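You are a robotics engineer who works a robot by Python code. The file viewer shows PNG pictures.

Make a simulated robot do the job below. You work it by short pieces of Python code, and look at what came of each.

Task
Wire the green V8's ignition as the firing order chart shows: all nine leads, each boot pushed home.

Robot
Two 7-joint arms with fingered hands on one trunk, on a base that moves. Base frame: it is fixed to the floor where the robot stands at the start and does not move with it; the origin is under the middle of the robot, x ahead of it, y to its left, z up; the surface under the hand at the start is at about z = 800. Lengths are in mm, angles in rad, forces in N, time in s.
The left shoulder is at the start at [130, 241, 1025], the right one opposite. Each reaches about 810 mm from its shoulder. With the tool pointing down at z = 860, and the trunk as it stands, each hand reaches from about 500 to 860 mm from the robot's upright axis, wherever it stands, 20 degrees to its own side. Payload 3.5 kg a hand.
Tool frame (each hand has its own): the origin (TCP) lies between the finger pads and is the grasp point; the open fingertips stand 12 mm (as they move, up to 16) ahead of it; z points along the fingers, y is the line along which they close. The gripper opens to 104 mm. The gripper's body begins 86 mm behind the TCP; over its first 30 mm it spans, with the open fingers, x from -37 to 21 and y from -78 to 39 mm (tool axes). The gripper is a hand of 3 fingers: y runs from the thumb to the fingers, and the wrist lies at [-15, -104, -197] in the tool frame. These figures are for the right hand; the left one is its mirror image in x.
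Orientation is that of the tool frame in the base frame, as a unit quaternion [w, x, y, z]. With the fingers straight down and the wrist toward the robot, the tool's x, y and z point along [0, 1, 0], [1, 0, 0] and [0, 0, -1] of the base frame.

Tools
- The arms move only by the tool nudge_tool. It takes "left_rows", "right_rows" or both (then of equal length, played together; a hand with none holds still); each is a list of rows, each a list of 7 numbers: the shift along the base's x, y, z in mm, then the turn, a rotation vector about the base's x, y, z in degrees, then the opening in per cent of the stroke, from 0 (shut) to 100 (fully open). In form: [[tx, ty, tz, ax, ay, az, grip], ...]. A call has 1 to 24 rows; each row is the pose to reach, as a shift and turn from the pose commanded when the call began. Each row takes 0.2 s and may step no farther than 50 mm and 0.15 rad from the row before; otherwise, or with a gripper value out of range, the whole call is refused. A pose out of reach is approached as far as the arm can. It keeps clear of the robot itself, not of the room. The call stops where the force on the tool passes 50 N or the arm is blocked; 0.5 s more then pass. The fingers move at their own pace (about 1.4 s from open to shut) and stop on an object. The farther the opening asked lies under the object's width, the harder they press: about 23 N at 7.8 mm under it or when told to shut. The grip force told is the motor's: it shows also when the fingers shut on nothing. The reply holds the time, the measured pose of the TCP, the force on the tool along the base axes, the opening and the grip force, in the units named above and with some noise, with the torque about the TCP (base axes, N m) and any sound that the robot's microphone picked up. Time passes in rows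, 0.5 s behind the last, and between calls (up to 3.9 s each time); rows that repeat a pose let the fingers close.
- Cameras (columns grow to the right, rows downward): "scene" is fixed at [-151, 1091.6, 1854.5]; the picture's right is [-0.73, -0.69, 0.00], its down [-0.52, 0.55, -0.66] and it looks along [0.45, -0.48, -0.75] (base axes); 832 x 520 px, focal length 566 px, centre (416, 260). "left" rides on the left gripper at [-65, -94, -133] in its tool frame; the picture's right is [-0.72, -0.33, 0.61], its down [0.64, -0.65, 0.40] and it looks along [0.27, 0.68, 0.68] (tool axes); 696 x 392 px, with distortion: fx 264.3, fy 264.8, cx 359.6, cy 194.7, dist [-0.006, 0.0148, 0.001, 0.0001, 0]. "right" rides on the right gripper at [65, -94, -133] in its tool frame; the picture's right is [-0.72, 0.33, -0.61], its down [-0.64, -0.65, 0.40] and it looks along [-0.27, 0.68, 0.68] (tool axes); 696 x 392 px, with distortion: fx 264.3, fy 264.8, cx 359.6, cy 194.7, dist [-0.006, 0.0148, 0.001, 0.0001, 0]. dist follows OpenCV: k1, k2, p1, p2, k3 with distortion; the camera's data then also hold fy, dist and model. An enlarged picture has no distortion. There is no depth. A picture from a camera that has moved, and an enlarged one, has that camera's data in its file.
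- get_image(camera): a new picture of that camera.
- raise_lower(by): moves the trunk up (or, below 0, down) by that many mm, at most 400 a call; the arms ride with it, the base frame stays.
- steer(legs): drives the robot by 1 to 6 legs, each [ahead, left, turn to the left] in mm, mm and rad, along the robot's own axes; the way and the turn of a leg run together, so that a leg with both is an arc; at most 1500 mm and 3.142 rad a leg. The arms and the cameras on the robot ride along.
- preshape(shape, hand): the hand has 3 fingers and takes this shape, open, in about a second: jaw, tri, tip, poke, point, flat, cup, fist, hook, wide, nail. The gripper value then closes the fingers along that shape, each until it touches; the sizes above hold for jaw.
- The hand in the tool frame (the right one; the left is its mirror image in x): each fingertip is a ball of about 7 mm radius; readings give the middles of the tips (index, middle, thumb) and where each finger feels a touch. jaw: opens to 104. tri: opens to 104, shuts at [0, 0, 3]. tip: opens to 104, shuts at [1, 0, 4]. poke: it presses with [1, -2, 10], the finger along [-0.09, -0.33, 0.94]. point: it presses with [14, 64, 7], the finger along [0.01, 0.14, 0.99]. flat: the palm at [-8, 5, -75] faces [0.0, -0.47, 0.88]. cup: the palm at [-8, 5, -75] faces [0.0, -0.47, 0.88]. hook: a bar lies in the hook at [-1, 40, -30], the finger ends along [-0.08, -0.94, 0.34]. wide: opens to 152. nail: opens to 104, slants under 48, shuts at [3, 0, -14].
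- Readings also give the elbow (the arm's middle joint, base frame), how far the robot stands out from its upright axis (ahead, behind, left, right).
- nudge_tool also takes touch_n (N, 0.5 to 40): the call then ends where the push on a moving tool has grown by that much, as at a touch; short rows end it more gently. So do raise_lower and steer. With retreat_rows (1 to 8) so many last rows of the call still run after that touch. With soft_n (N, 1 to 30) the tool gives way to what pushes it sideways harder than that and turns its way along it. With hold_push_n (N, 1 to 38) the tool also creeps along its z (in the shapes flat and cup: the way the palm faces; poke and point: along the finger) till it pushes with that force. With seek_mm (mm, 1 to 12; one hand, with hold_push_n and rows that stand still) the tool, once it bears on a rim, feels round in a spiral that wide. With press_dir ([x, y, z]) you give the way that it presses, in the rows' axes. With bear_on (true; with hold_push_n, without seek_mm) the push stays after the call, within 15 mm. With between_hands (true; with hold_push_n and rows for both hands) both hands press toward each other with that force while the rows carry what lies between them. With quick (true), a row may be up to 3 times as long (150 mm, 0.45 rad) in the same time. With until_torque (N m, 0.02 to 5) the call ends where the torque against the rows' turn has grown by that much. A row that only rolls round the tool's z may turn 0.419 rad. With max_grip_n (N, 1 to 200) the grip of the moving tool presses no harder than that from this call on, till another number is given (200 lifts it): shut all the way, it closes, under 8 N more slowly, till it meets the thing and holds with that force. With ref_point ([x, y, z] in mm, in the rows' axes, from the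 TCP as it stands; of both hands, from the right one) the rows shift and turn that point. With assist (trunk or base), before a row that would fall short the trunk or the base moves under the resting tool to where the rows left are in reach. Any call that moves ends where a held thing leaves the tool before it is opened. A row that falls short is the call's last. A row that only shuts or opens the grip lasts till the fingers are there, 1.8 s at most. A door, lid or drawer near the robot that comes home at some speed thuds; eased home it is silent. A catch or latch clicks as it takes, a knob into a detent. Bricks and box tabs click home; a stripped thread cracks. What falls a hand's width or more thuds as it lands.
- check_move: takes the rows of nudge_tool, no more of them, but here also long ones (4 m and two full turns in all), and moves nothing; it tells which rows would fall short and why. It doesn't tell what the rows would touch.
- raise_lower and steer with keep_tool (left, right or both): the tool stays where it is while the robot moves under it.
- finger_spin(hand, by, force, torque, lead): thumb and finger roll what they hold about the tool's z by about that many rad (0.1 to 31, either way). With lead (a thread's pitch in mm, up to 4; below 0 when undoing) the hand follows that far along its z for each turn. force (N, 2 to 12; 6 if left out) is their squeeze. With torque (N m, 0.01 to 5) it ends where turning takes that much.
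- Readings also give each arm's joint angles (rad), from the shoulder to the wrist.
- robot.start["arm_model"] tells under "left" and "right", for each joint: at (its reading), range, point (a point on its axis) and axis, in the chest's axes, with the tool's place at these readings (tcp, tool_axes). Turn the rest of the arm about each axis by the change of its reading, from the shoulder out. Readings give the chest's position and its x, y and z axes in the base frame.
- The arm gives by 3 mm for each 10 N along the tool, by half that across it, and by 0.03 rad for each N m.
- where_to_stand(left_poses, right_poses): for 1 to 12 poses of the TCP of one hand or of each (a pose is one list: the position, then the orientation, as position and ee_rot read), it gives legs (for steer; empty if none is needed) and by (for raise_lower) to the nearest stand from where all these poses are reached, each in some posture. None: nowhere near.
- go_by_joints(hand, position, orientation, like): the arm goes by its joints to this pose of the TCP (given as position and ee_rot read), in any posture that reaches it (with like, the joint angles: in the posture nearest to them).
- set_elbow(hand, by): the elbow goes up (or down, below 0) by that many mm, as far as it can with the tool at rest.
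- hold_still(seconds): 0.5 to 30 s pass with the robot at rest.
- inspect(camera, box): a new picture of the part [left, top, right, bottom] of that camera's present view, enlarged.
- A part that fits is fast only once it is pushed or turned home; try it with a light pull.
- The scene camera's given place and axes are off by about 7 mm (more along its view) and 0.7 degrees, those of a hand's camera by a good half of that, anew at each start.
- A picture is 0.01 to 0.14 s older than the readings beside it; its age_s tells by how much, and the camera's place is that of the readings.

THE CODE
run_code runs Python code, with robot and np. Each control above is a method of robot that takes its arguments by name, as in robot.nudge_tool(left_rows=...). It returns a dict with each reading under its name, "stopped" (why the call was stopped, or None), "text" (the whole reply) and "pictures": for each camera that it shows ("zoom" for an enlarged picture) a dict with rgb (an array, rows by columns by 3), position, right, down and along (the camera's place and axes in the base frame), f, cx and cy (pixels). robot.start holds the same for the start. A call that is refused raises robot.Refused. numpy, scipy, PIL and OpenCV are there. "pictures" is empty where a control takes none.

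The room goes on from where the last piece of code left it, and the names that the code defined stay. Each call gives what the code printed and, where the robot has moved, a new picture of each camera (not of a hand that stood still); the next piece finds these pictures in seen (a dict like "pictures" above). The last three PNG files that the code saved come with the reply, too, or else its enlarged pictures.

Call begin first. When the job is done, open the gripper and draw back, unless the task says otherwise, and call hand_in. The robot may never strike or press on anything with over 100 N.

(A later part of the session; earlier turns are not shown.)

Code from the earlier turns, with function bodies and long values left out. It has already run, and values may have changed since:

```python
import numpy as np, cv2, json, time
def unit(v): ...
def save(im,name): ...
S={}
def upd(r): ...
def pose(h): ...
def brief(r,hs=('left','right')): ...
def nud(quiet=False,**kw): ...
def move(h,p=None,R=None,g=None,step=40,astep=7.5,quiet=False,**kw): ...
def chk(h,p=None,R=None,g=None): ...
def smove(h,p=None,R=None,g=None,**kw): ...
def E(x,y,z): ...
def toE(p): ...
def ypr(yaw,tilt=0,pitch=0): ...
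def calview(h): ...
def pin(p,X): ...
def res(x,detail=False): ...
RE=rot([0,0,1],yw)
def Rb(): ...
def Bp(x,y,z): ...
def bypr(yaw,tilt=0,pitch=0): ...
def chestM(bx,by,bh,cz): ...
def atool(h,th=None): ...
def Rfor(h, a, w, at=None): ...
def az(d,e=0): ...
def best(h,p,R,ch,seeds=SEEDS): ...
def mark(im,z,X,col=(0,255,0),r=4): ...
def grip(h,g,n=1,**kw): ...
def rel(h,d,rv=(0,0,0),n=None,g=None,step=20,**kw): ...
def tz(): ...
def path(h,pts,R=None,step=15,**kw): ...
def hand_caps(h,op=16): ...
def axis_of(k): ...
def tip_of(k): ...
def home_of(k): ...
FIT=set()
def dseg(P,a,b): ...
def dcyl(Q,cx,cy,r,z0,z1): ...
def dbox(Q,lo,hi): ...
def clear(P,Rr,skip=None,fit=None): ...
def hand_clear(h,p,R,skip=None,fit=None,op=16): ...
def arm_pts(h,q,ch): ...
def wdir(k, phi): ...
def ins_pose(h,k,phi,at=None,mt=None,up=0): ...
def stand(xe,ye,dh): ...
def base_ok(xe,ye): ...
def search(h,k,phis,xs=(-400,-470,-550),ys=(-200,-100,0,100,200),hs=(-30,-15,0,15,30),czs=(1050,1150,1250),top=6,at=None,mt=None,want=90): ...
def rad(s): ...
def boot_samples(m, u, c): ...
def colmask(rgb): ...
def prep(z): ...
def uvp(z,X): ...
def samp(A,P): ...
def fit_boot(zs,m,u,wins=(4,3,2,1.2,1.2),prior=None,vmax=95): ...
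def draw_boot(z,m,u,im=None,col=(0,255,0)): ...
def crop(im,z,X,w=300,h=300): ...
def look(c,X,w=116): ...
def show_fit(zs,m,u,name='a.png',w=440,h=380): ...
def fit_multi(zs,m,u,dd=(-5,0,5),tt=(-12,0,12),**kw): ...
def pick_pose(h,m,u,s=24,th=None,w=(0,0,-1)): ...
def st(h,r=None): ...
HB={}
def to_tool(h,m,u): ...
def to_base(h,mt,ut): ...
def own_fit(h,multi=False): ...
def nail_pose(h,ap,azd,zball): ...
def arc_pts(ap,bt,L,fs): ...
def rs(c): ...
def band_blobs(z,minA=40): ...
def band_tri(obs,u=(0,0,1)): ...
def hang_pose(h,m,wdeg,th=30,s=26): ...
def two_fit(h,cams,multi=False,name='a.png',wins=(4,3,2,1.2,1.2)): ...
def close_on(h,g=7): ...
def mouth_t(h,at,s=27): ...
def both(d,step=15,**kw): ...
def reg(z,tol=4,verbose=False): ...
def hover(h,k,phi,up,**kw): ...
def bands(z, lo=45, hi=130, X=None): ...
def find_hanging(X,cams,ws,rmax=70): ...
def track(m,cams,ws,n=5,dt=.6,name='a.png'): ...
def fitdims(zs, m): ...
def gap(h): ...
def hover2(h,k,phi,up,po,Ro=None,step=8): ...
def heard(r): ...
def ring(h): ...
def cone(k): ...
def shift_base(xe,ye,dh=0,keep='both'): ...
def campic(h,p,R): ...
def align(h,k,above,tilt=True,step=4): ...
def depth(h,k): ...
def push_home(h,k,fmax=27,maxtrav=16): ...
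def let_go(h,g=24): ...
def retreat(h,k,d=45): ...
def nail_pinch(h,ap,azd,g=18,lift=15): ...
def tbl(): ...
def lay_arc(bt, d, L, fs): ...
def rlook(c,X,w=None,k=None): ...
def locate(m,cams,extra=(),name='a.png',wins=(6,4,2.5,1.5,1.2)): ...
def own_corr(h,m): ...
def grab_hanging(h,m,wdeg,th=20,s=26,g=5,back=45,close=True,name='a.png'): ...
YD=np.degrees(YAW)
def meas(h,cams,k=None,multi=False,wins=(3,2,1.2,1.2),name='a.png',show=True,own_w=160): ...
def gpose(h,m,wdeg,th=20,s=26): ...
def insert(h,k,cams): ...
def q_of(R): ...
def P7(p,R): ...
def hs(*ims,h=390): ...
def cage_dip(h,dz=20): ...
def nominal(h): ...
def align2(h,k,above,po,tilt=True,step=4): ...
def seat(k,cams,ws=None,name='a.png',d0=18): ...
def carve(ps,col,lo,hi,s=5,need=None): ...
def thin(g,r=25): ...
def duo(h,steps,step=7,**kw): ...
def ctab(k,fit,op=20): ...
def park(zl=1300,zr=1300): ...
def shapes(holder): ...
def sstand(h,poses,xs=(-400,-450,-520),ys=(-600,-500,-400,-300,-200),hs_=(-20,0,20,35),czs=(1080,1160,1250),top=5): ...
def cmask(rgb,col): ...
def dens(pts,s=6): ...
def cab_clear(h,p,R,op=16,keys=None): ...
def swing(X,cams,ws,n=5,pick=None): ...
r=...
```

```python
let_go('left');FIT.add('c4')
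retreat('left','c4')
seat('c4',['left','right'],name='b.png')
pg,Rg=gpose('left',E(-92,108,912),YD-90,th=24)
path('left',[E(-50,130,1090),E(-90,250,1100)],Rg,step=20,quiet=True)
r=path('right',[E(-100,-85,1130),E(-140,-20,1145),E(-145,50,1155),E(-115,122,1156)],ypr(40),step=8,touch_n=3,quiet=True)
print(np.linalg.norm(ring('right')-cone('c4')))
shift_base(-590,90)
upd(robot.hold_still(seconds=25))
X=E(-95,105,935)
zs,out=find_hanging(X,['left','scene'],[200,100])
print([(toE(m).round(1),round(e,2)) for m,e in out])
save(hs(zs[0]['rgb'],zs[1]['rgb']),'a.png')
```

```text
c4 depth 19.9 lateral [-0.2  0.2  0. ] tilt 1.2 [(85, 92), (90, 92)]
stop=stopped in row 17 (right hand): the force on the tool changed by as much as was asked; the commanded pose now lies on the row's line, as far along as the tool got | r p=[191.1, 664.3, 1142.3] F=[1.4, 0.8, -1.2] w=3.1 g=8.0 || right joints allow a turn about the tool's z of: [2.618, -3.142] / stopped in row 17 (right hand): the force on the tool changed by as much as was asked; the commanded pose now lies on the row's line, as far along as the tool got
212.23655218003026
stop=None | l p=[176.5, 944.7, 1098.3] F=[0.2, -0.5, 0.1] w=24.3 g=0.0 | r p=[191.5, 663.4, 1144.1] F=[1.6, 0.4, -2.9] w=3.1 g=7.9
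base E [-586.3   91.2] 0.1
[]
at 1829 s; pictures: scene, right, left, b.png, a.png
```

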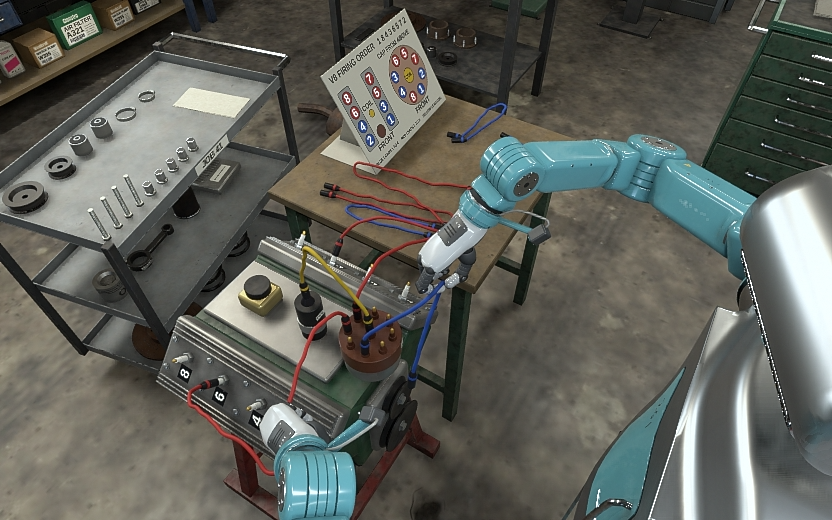

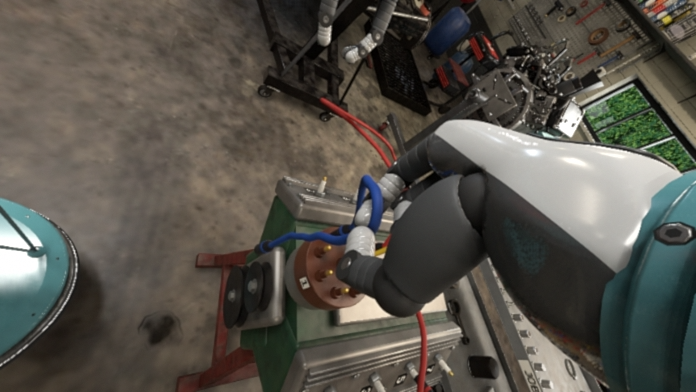

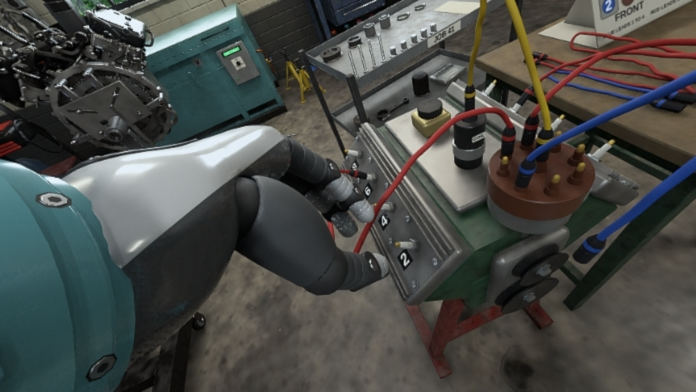

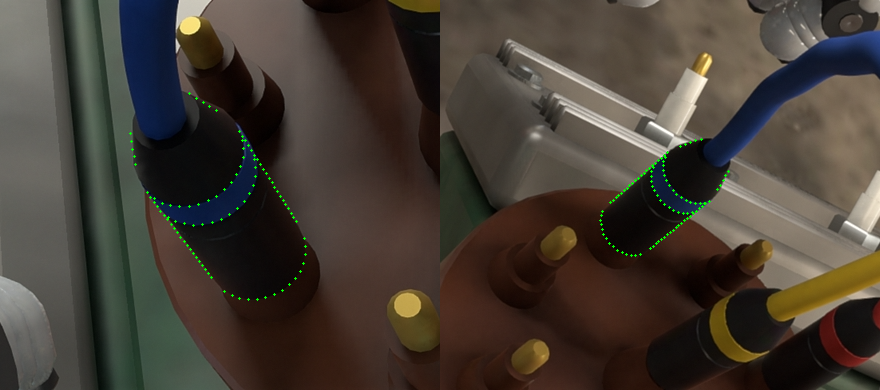

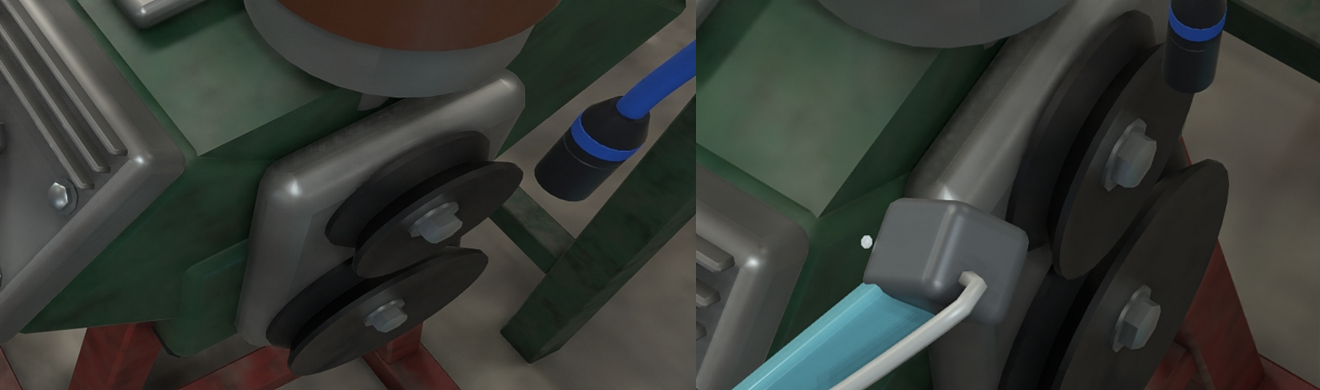

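```python
r=path('right',[E(-120,-15,1130)],step=6,quiet=True);print(S['right_contact_force'])
r=path('right',[E(-120,50,1135),E(-100,112,1135)],ypr(35),step=8,touch_n=3,quiet=True)
print(np.linalg.norm(ring('right')-cone('c4')),S['right_contact_force'])
upd(robot.hold_still(seconds=30))
X=E(-95,115,905)
zs,out=find_hanging(X,['left','scene'],[260,130],rmax=90)
print([(toE(m).round(1),round(e,2)) for m,e in out])
save(hs(zs[0]['rgb'],zs[1]['rgb']),'a.png')
```

```text
[-0.5, -0.1, 0.1]
189.91061271867193 [0.1, -0.1, -1.7]
[(array([-54.1, 149.4, 883.7]), 0.77)]
at 1866 s; pictures: scene, right, a.png
```

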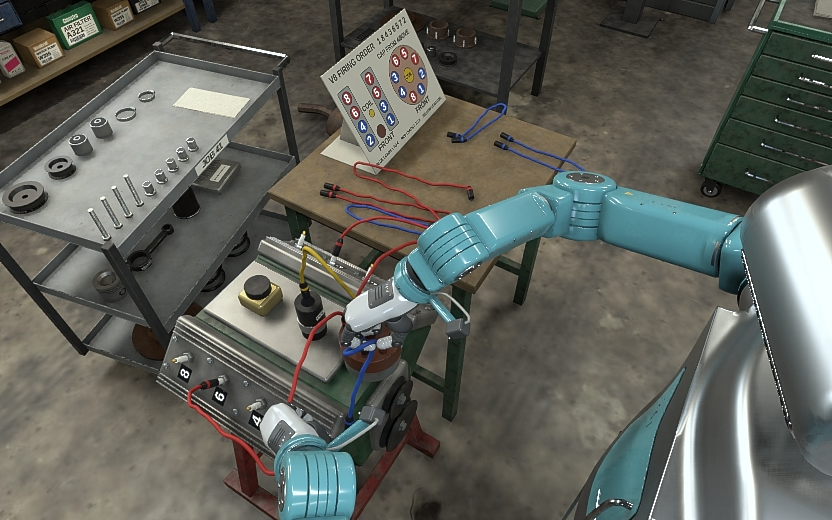

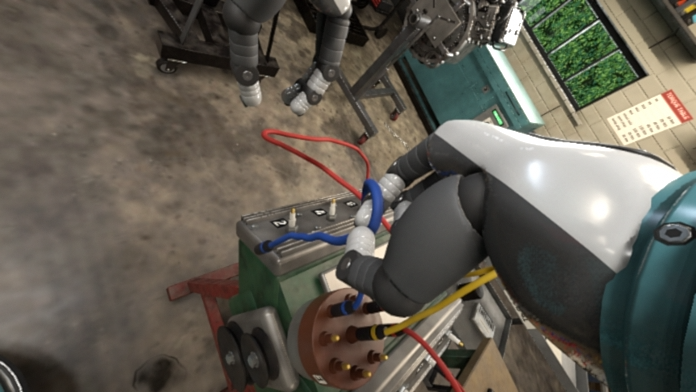

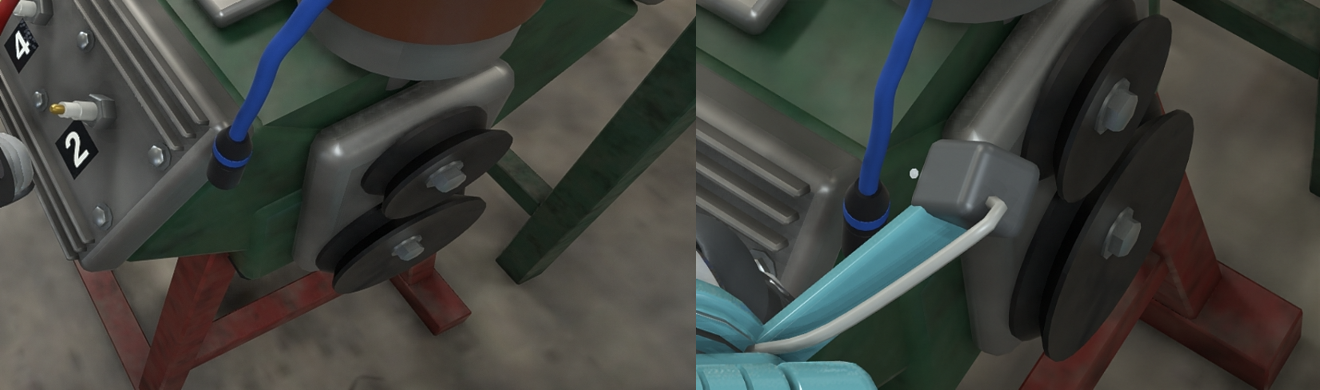

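```python
m=out[0][0]
for w in (-60,-75,-90,-105):
    pg,Rg=gpose('left',m,YD+w,th=22,s=28)
    print(w,hand_clear('left',pg,Rg,op=36),cab_clear('left',pg,Rg,36),cab_clear('left',pg-az(YD+w)*45,Rg,36),chk('left',pg,Rg,36),toE(pg+Rg@[-65,-94,-133]).round(),toE(pg+Rg@[15,-104,-197]).round())
print(np.round(S['left_joint angles'],2),S['chest position'])
```

```text
-60 (42.5, 'cover1') (39, '6', [5, 15, -100]) (42, '6', [18, 39, -68]) (True, 'every row is in reach\nleft fingertips at the last pose, as now bent (base frame): [[250.0, 861.0, 914.0], [240.0, 873.0, 908.0], [216.0, 840.0, 912.0]]') [-132.   94. 1062.] [-189.  174. 1091.]
-75 (38.6, 'cover1') (28, '6', [5, 15, -100]) (20, '6', [17, 36, -80]) (True, 'every row is in reach\nleft fingertips at the last pose, as now bent (base frame): [[251.0, 856.0, 914.0], [245.0, 870.0, 908.0], [213.0, 845.0, 912.0]]') [-143.  116. 1062.] [-179.  208. 1091.]
-90 (35.5, 'cover1') (19, '6', [5, 15, -100]) (0, '6', [5, 15, -100]) (True, 'every row is in reach\nleft fingertips at the last pose, as now bent (base frame): [[251.0, 851.0, 914.0], [249.0, 866.0, 908.0], [211.0, 850.0, 912.0]]') [-149.  140. 1062.] [-159.  238. 1091.]
-105 (33.6, 'cover1') (12, '6', [5, 15, -100]) (-18, '6', [5, 15, -100]) (True, 'every row is in reach\nleft fingertips at the last pose, as now bent (base frame): [[249.0, 846.0, 914.0], [251.0, 862.0, 908.0], [211.0, 855.0, 912.0]]') [-148.  165. 1062.] [-133.  262. 1091.]
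[ 1.   0.9 -0.9  2.   0.9 -1.1  1.1] [-263.7, 685.9, 1329.1]
at 1866 s; pictures: scene
```

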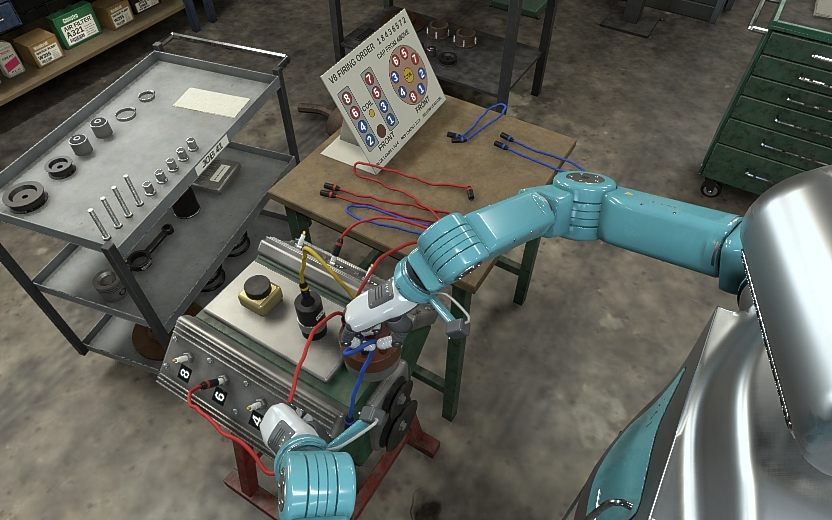

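```python
W=YD-75
pg,Rg=gpose('left',m,W,th=22,s=28)
path('left',[E(-125,265,1030),pg-az(W)*85+RE@[-25,0,15]],Rg,step=15,quiet=True)
nud(quiet=True,left_rows=[[0,0,0,0,0,0,36]]*2)
m,zz=locate(m,['left','right'],wins=(6,4,2.5,1.5,1.2),name='b.png')
r=grab_hanging('left',m,W,th=22,s=28)
print('gap',gap('left'))
```

```text
boot [-57.7 153.9 893.4] [-0.05, -0.11, 0.99] [(74, 89), (70, 88)] [(1, [0.9, 0.9]), (1, [-0.6, -1.8])]
own view [-0.7 -2.7 -0.8] [(34, 54)]
stop=None | l p=[223.6, 858.0, 924.5] F=[0.3, -0.6, -0.2] w=35.2 g=0.1 || left joints allow a turn about the tool's z of: [0.873, -0.873]
stop=None | l p=[223.4, 857.8, 924.5] F=[0.3, -0.4, 0.2] w=11.8 g=14.1 || left joints allow a turn about the tool's z of: [0.873, -0.873]
 tips [[-9.2, 16.9, 3.8], [9.4, 9.8, 1.8], [0.4, -9.3, 3.0]] touch [[-7.2, 11.4, 4.1], [5.0, 7.0, 9.0], [-3.4, -4.4, 1.5]]
gap 222.58763450554935
at 1879 s; pictures: scene, left, b.png, a.png
```

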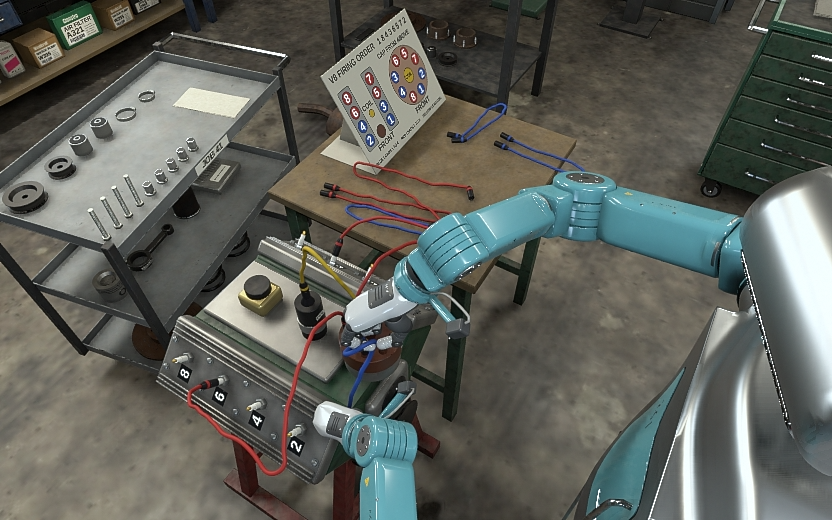

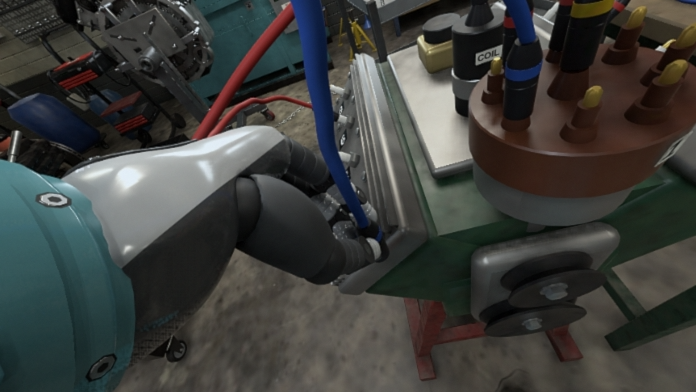

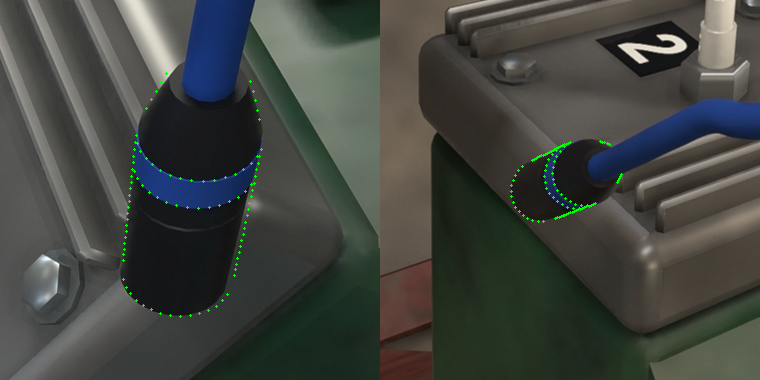

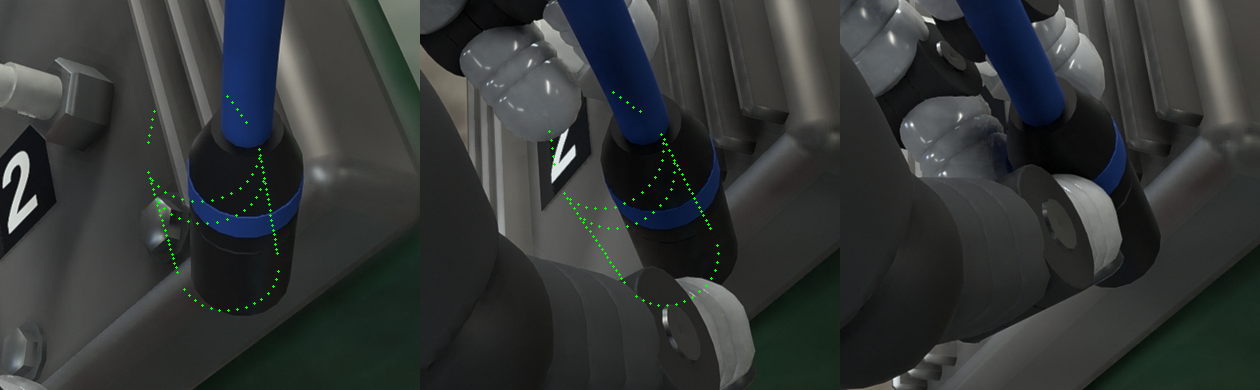

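```python
nud(quiet=True,left_rows=[[0,0,0,0,0,0,g] for g in (10,16,24,32,32)])
upd(robot.hold_still(seconds=6))
def fit_free(m,u,cams,name='b.png'):
    zs=[rlook(c,m+u*22) for c in cams]
    m2,u2,info=fit_multi(zs,m,u,wins=(4,2.5,1.5,1.2));print('boot',toE(m2).round(1),(u2@RE).round(2).tolist(),info,[z['reg'] for z in zs])
    show_fit(zs,m2,u2,name,w=380);return m2,u2
def regrip(h,m,u,s=28,g=5):
    p,R=pose(h);pg=m+u*s-R@np.array([0,1,3.]);print('shift (tool)',((pg-p)@R).round(1))
    move(h,pg,R,step=3,touch_n=4,quiet=True);r=close_on(h,g);HB[h]=to_tool(h,m,u);return r
m2,u2=fit_free(m,unit([-.05,-.11,.99]),['left','right'])
```

```text
boot [-54.9 154.2 883.5] [0.02, -0.11, 0.99] [(68, 81), (13, 35)] [None, None]
at 1888 s; pictures: scene, left, b.png
```

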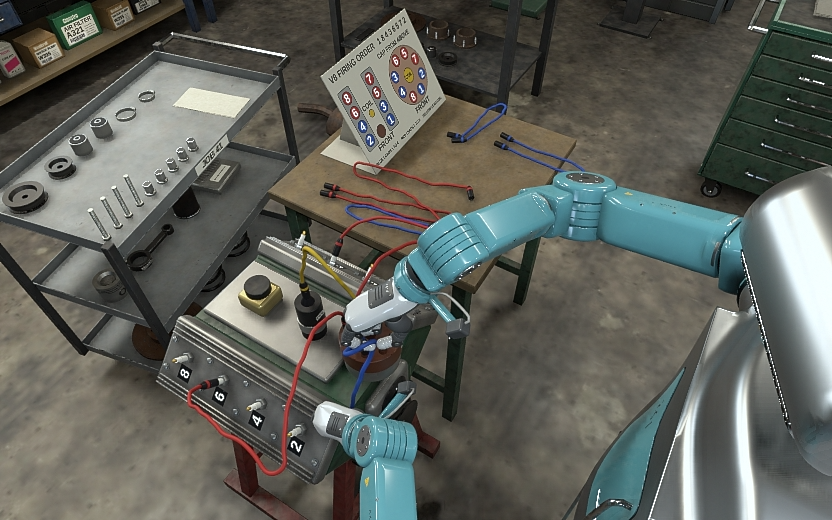

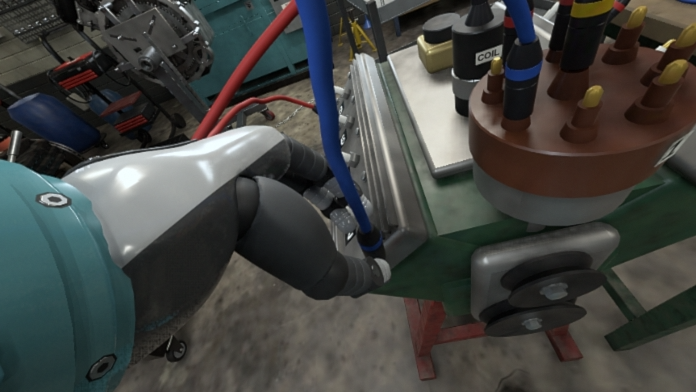

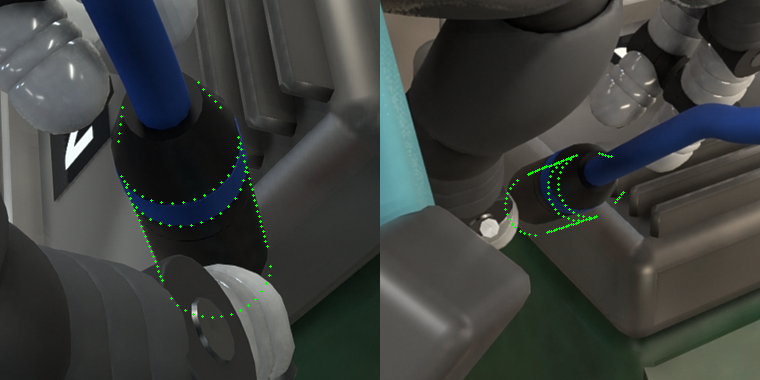

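```python
r=regrip('left',E(-58,152.5,892),RE@unit([-.04,-.11,.99]))
z=look('left',pose('left')[0],150);mm,uu=to_base('left',*HB['left'])
save(crop(draw_boot(z,mm,uu),z,mm+uu*22,420,390),'a.png')
```

```text
shift (tool) [-3.8 -0.   3.5]
stop=None | l p=[227.3, 854.7, 922.1] F=[0.2, 0.0, 1.1] w=12.2 g=14.5 || left joints allow a turn about the tool's z of: [0.873, -0.698]
 tips [[-9.4, 12.1, 2.7], [9.3, 12.7, 4.2], [-1.1, -11.1, 2.4]] touch [[-6.5, 8.9, 2.5], [6.1, 8.6, 8.2], [-0.4, -5.9, 0.6]]
at 1893 s; pictures: scene, left, a.png
```

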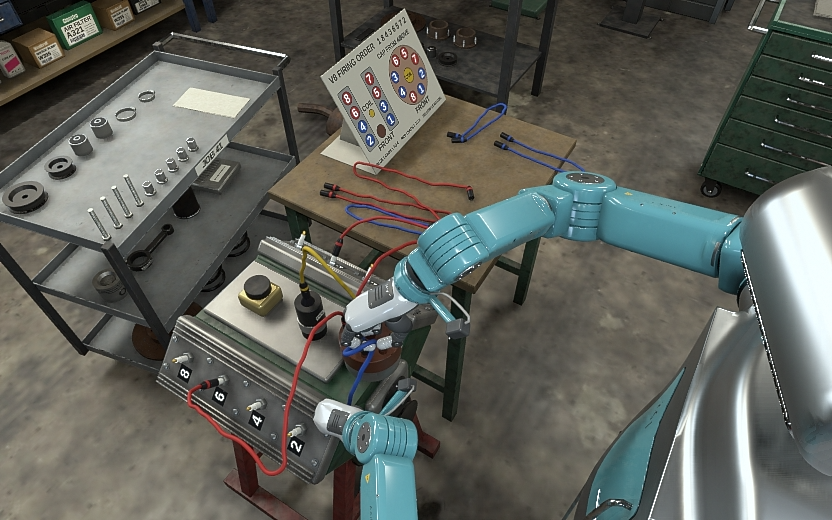

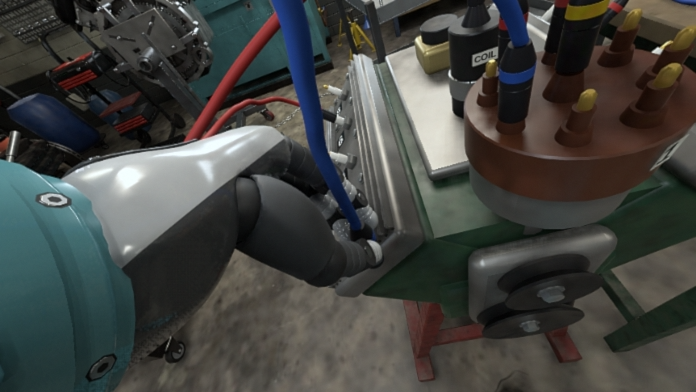

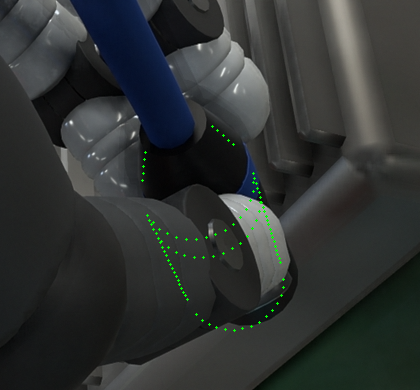

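```python
r=duo('left',[((-85,175,940),(-75,85,1160)),((-95,205,1010),(-35,60,1185)),((-80,215,1075),(0,55,1190)),((20,205,1085),(30,60,1180))],step=9)
if r:
    shift_base(-470,130)
    r=upd(robot.raise_lower(by=-90,keep_tool='both'));brief(r)
    r=duo('left',[((130,200,1060),(70,90,1150)),((144,215,980),(90,110,1125))],step=9)
print(np.round(S['left_joint angles'],2),np.round(S['right_joint angles'],2))
mt,ut=HB['left']
for phi in (-20,0,20,40):
    p,R=ins_pose('left','p4',phi,-ut,mt,40);print(phi,chk('left',p,R)[0],cab_clear('left',p,R),toE(p+R@[-65,-94,-133]).round())
```

```text
gap 198 [0.4, 0.5, -1.8] [-0.5, -0.6, 1.8] w 11.7 19.2
gap 201 [-0.2, 0.6, -1.4] [0.3, -0.6, 1.1] w 11.8 19.4
stop=stopped in row 7 (right hand): the held thing left the tool; the commanded pose is now the measured one | l p=[188.8, 906.5, 1081.4] F=[-0.5, -0.3, -0.9] w=12.1 g=19.8 | r p=[291.2, 772.6, 1168.7] F=[1.0, -0.9, 1.1] w=0.0 g=7.9 || left joints allow a turn about the tool's z of: [3.84, -1.92] / right joints allow a turn about the tool's z of: [1.745, -1.047] / stopped in row 7 (right hand): the held thing left the tool; the commanded pose is now the measured one
gap 190 [-0.5, -0.3, -0.9] [1.0, -0.9, 1.1] w 12.1 19.8
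[ 0.9  0.6 -0.9  2.   0.6 -1.4  1.4] [ 1.4  0.3 -1.1  1.4  1.  -1.3  0.3]
-20 False (-8, '6', [15, -65, -145]) [ 121.  300. 1051.]
0 False (-14, '6', [0, -29, -86]) [ 150.  297. 1053.]
20 False (-16, '6', [6, 0, -108]) [ 178.  302. 1048.]
40 False (-24, '6', [5, 15, -100]) [ 201.  314. 1037.]
at 1899 s; pictures: scene, right, left
```

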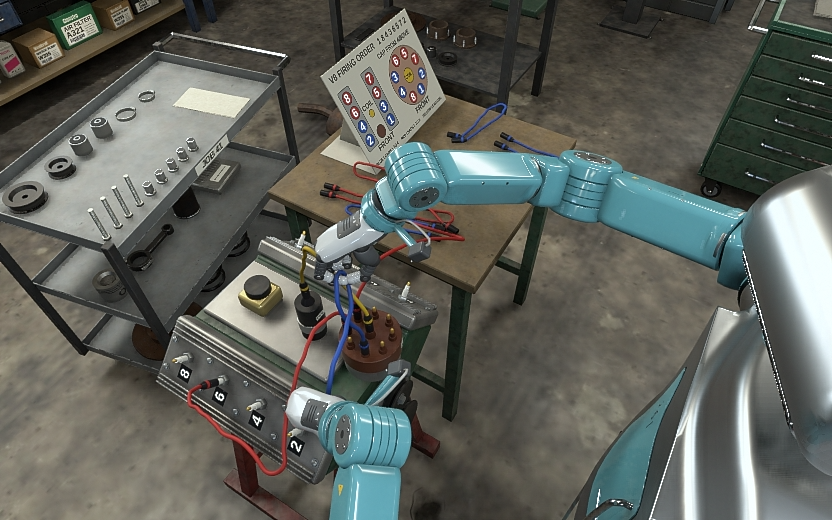

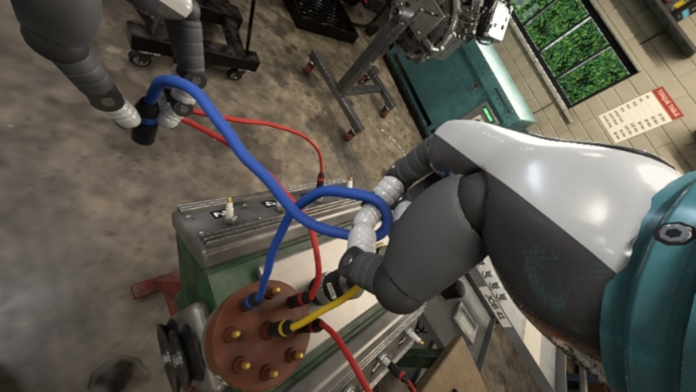

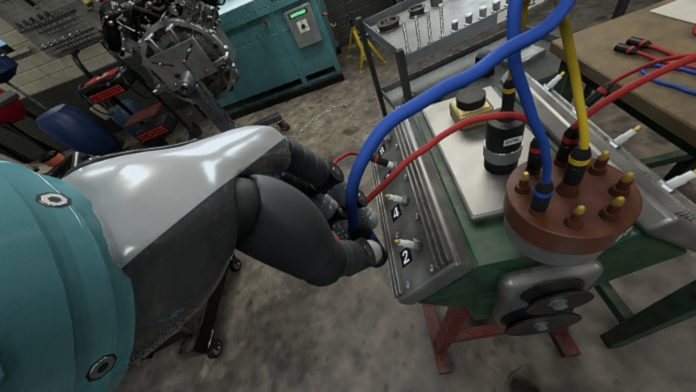

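```python
nud(quiet=True,right_rows=[[0,0,0,0,0,0,g] for g in (10,20,35,50,70,90,100,100)],max_grip_n=200)
a=look('scene',E(-10,60,1130),150)['rgb']
r=rel('right',RE@[0,-10,60],step=7,touch_n=2.5)
upd(robot.hold_still(seconds=1))
print(S['left_grip_width'],S['left_grip_force'])
save(hs(a,look('scene',E(-10,60,1130),150)['rgb']),'a.png')
```

```text
stop=None | r p=[294.5, 763.7, 1227.7] F=[-0.6, -0.4, 0.0] w=100.5 g=0.0 || right joints allow a turn about the tool's z of: [1.745, -1.047]
11.1 16.9
at 1912 s; pictures: scene, right, a.png
```

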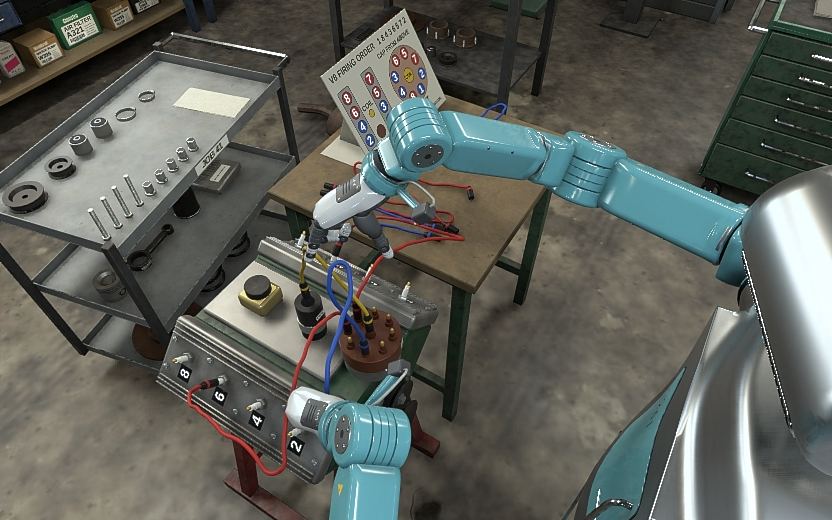

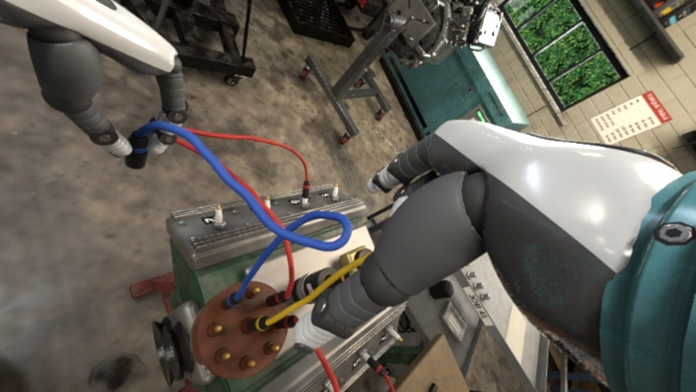

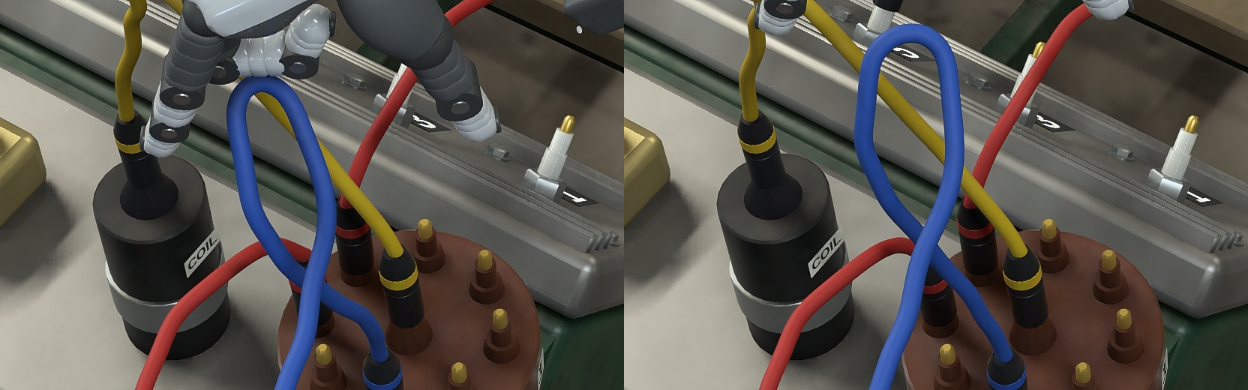

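```python
mt,ut=HB['left']
o=search('left','p4',(-100,-85,-70),xs=(-420,-480,-550),ys=(50,150,250),hs=(0,),czs=(1130,1230),at=-ut,mt=mt,top=8)
for phi in (-100,-85,-70):
    p,R=ins_pose('left','p4',phi,-ut,mt,48)
    print(phi,[ (x,cab_clear('left',p+RE@[x-144,0,0],R)[0],round(hand_clear('left',p+RE@[x-144,0,0],R)[0])) for x in (-90,-60,-30,0,30,60,90,120,144)],toE(p+R@[-65,-94,-133]).round())
```

```text
(1.65, -100, -420, 50, 0, 1130, 0.97, [0.5, 0.6, -0.3, 1.5, 1.8, -0.9, 0.2], (155.7, 'p2'), (36.9, 'cover1'), [58.0, 419.0, 903.0])
(1.65, -100, -420, 150, 0, 1130, 0.93, [0.6, 0.5, -0.5, 1.6, 1.6, -0.6, 0.4], (155.7, 'p2'), (36.9, 'cover1'), [58.0, 419.0, 903.0])
(1.65, -85, -480, 50, 0, 1130, 0.99, [0.7, 0.6, -0.4, 1.4, 1.6, -0.8, 0.6], (143.8, 'p2'), (36.9, 'cover1'), [32.0, 401.0, 922.0])
(1.65, -85, -480, 150, 0, 1130, 0.91, [0.8, 0.5, -0.7, 1.5, 1.3, -0.6, 0.9], (143.8, 'p2'), (36.9, 'cover1'), [32.0, 401.0, 922.0])
(1.65, -70, -420, 50, 0, 1230, 1.06, [0.5, 0.7, -0.6, 1.4, 1.5, -0.5, 0.9], (135.0, 'p2'), (36.9, 'cover1'), [15.0, 378.0, 944.0])
(1.65, -70, -480, 50, 0, 1130, 0.96, [0.7, 0.7, -0.6, 1.6, 1.3, -0.7, 1.2], (135.0, 'p2'), (36.9, 'cover1'), [15.0, 378.0, 944.0])
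(1.65, -70, -550, 50, 0, 1130, 0.9, [0.9, 0.5, -0.5, 1.2, 1.4, -0.8, 0.9], (135.0, 'p2'), (36.9, 'cover1'), [15.0, 378.0, 944.0])
(1.64, -100, -420, 50, 0, 1230, 0.75, [0.6, 0.3, -0.2, 0.9, 1.8, -1.0, -0.3], (155.7, 'p2'), (36.9, 'cover1'), [58.0, 419.0, 903.0])
45
-100 [(-90, 51, 96), (-60, 37, 82), (-30, 35, 61), (0, 36, 48), (30, 35, 40), (60, 34, 48), (90, 28, 52), (120, 19, 41), (144, 9, 43)] [ 62. 368. 994.]
-85 [(-90, 61, 98), (-60, 46, 87), (-30, 43, 66), (0, 40, 50), (30, 35, 41), (60, 35, 48), (90, 35, 55), (120, 28, 42), (144, 19, 43)] [  63.  352. 1009.]
-70 [(-90, 71, 100), (-60, 55, 88), (-30, 50, 71), (0, 35, 52), (30, 26, 42), (60, 27, 48), (90, 27, 56), (120, 26, 44), (144, 22, 43)] [  69.  338. 1024.]
at 1912 s; pictures: none, as the robot has not moved
```

```python
smove('right',E(20,20,1260),ypr(55),g=40,step=15,quiet=True)
shift_base(-490,110)
r=upd(robot.raise_lower(by=-110,keep_tool='both'));brief(r)
ph,Rh=ins_pose('left','p4',-80,-ut,mt,48)
r=path('left',[E(-100,235,1000),E(-95,250,925),ph+RE@[-215,0,0]],Rh,step=9,touch_n=4)
a=look('scene',E(20,150,1000),220)['rgb']
if r and not r['stopped']:
    r=path('left',[ph+RE@[-100,0,0]],step=8,touch_n=3)
save(hs(a,look('scene',E(20,150,1000),220)['rgb']),'a.png')
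```

```text
stop=None | l p=[188.5, 906.5, 1080.9] F=[1.2, -0.5, -0.7] w=11.1 g=17.8 | r p=[334.3, 742.4, 1259.8] F=[-0.1, 0.2, -0.3] w=42.5 g=0.1
base E [-493.1  114.3] 0.5
stop=None | l p=[188.2, 906.6, 1081.3] F=[0.9, 0.1, -0.9] w=11.1 g=17.2 | r p=[333.9, 742.6, 1260.2] F=[-0.7, -0.4, 0.0] w=42.5 g=0.0
NOT MOVED left hand would fall short: row 3, 4, 5, 6, 7, 8, 9, 10, 11, 12, 13 (row 3: joint 4 at its end (1 is at the shoulder); short by 7.0 mm and 0.035 rad; another posture of the arm reaches the last pose; with assist the robot looks for a place from which the rows are in reach)
at 1919 s; pictures: scene, right, a.png
```

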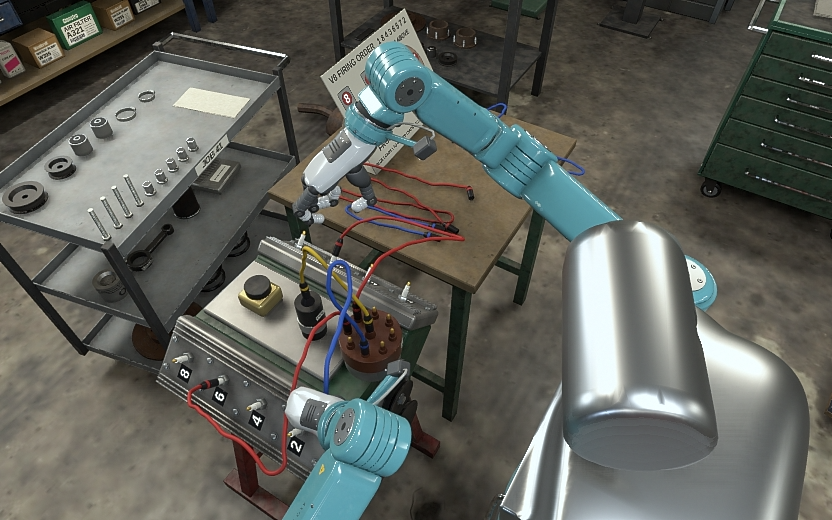

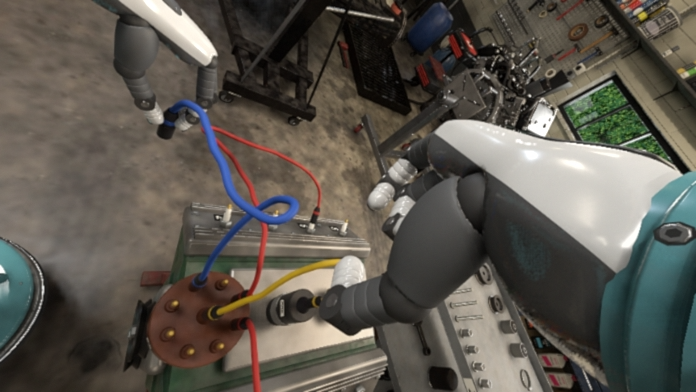

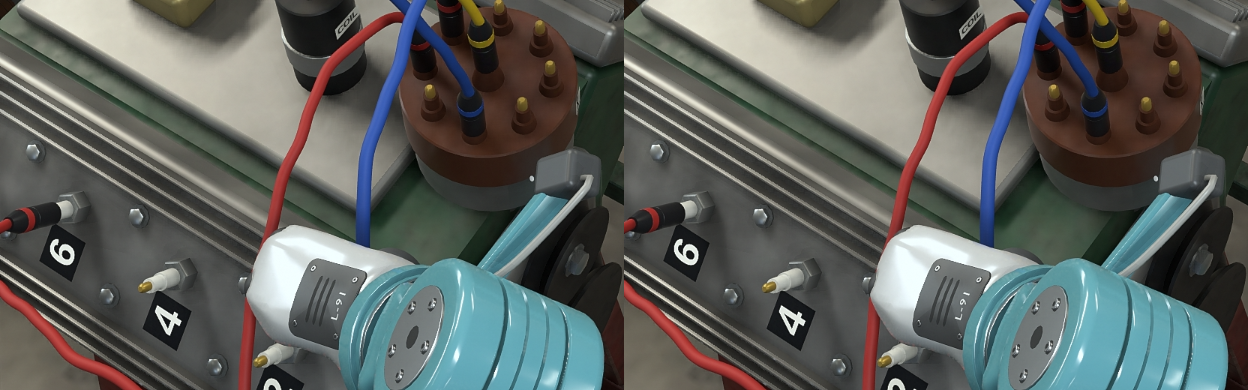

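```python
shift_base(-600,90)
r=path('left',[E(-100,235,1000),E(-95,250,925),ph+RE@[-215,0,0]],Rh,step=9,touch_n=4)
a=look('scene',E(20,150,1000),220)['rgb']
if r and not r['stopped']:
    r=path('left',[ph+RE@[-130,0,0]],step=8,touch_n=3)
save(hs(a,look('scene',E(20,150,1000),220)['rgb']),'a.png')
```

```text
stop=None | l p=[188.3, 906.4, 1080.8] F=[-0.1, -0.3, -0.7] w=11.5 g=19.0 | r p=[333.9, 742.0, 1259.4] F=[-0.1, -0.1, 0.3] w=42.5 g=0.0
base E [-602.3   82.6] 0.3
stop=None | l p=[194.2, 954.2, 890.3] F=[-0.5, -0.7, 0.3] w=11.8 g=13.5 || left joints allow a turn about the tool's z of: [1.396, -2.094]
stop=None | l p=[275.6, 968.0, 890.4] F=[0.3, -0.5, 0.6] w=11.8 g=14.1 || left joints allow a turn about the tool's z of: [0.698, -1.396]
at 1935 s; pictures: scene, left, a.png
```

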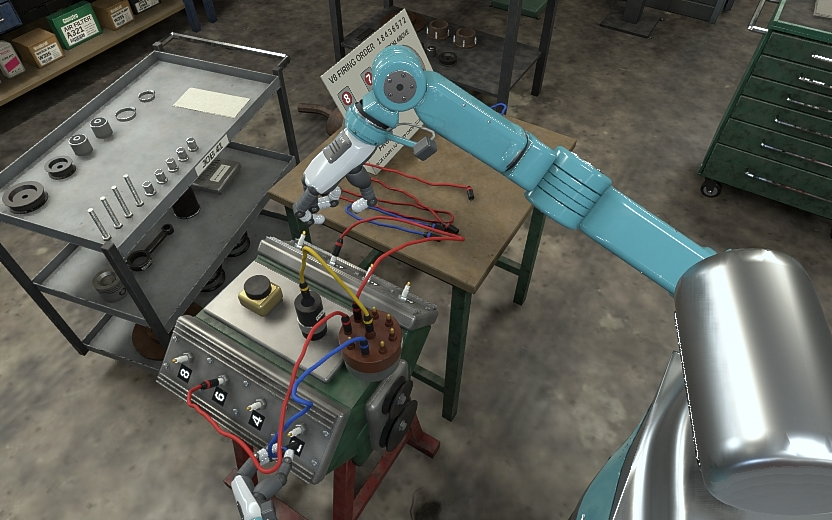

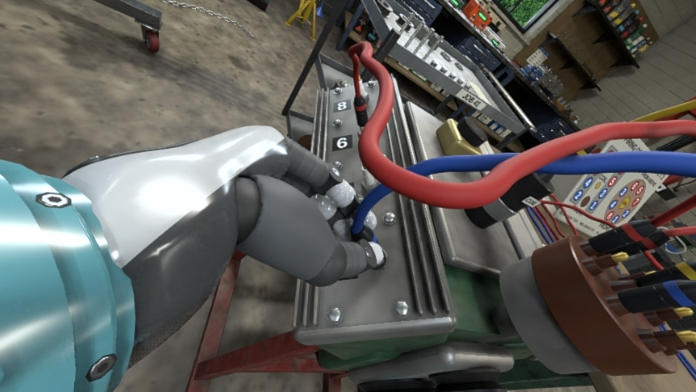

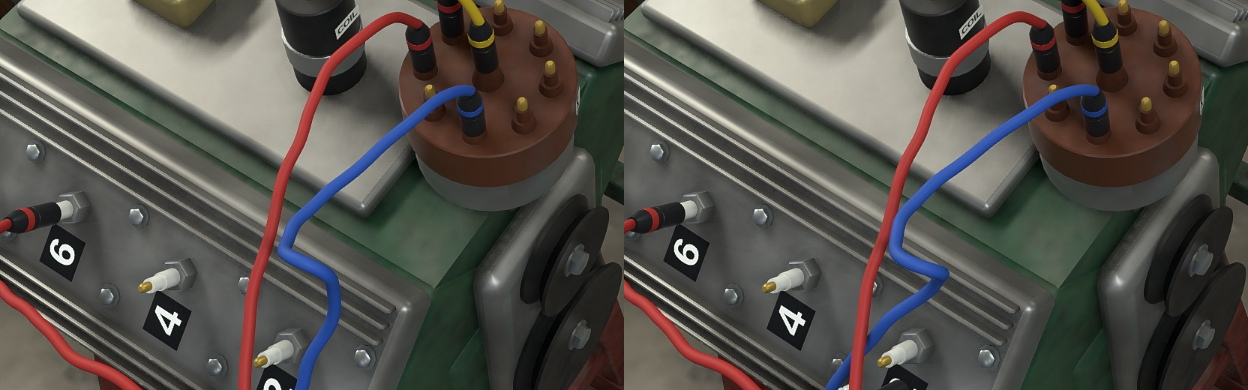

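```python
shift_base(-480,100)
r=path('left',[ph],step=8,touch_n=3)
smove('right',E(130,120,1200),ypr(55),step=15,quiet=True)
zs=meas('left',['left','right','scene'],'p4',multi=True,wins=(4,2.5,1.5,1.2))
```

```text
stop=None | l p=[274.0, 969.6, 890.1] F=[0.3, -1.2, -0.5] w=11.8 g=14.8 | r p=[329.9, 743.3, 1260.3] F=[0.4, 0.3, 0.9] w=42.5 g=0.1
base E [-482.7  102.6] 0.6
stop=None | l p=[402.7, 998.9, 890.3] F=[0.1, 0.3, -0.7] w=11.2 g=17.8 || left joints allow a turn about the tool's z of: [0.698, -1.396]
 in hand: mouth [14.   2.6 31.2] s26 [1.  1.8 8.7] a [0.5, 0.03, 0.86] [(15, 23), (77, 79), (16, 24)] [None, (2, [-1.1, -1.1]), (3, [-0.3, 0.1])] w 11.1 g 17.7
 to p4 : above tip 23.8 lateral(E) [ 0.5 -0.1  0.1] tilt 3.5
at 1952 s; pictures: scene, right, left, a.png
```

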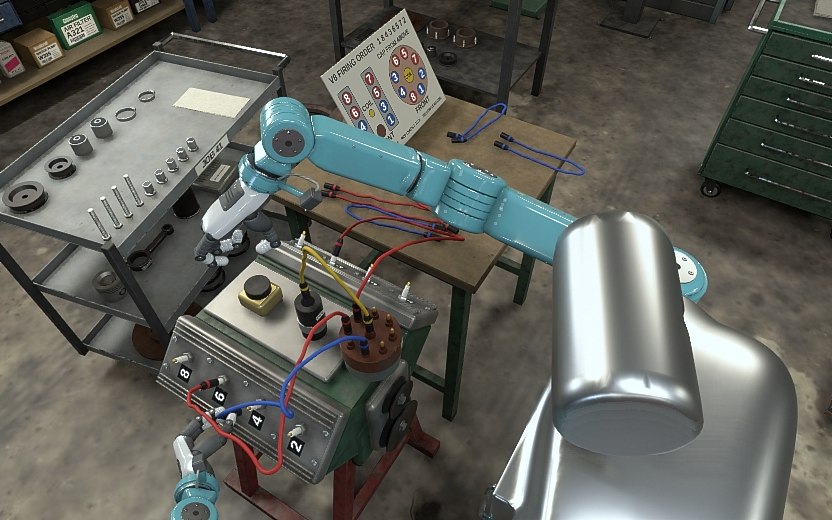

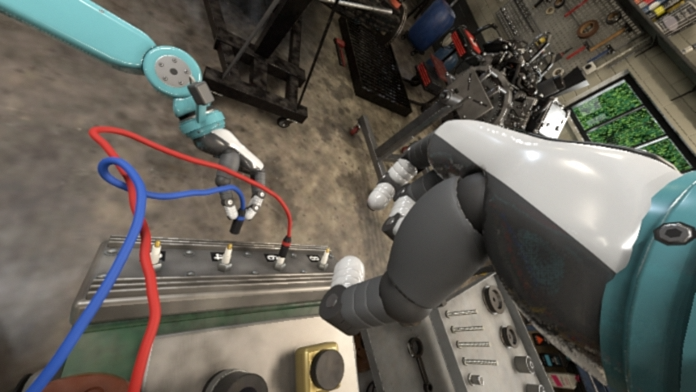

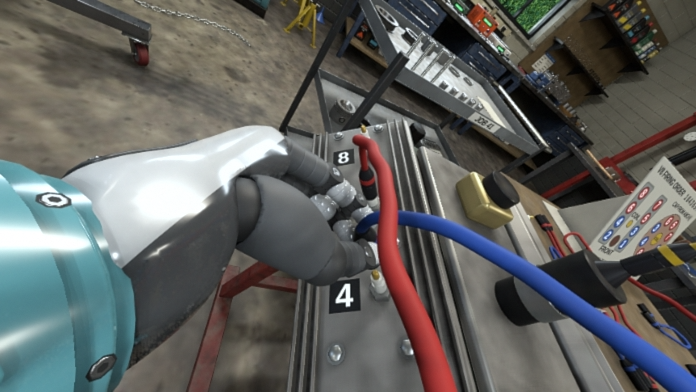

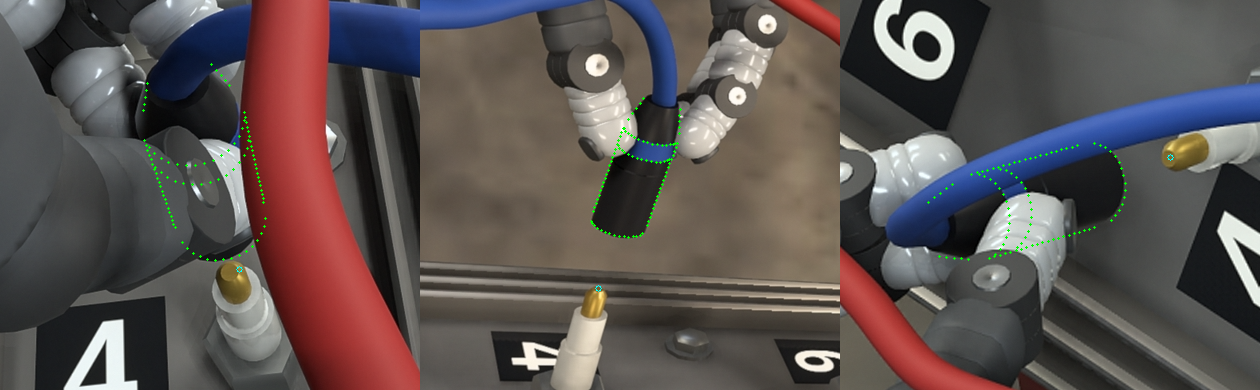

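```python
align('left','p4',6)
zs=meas('left',['left','right','scene'],'p4',wins=(2.5,1.5,1.2))
```

```text
in hand: mouth [14.2  2.6 31.7] s26 [1.6 2.2 9. ] a [0.49, 0.02, 0.87] [(21, 29), (71, 81), (35, 46)] [None, (2, [-1.2, -1.1]), (2, [-0.2, 0.1])] w 10.7 g 17.2
 to p4 : above tip 5.8 lateral(E) [ 1.   0.4 -0.4] tilt 1.3
at 1959 s; pictures: scene, left, a.png
```

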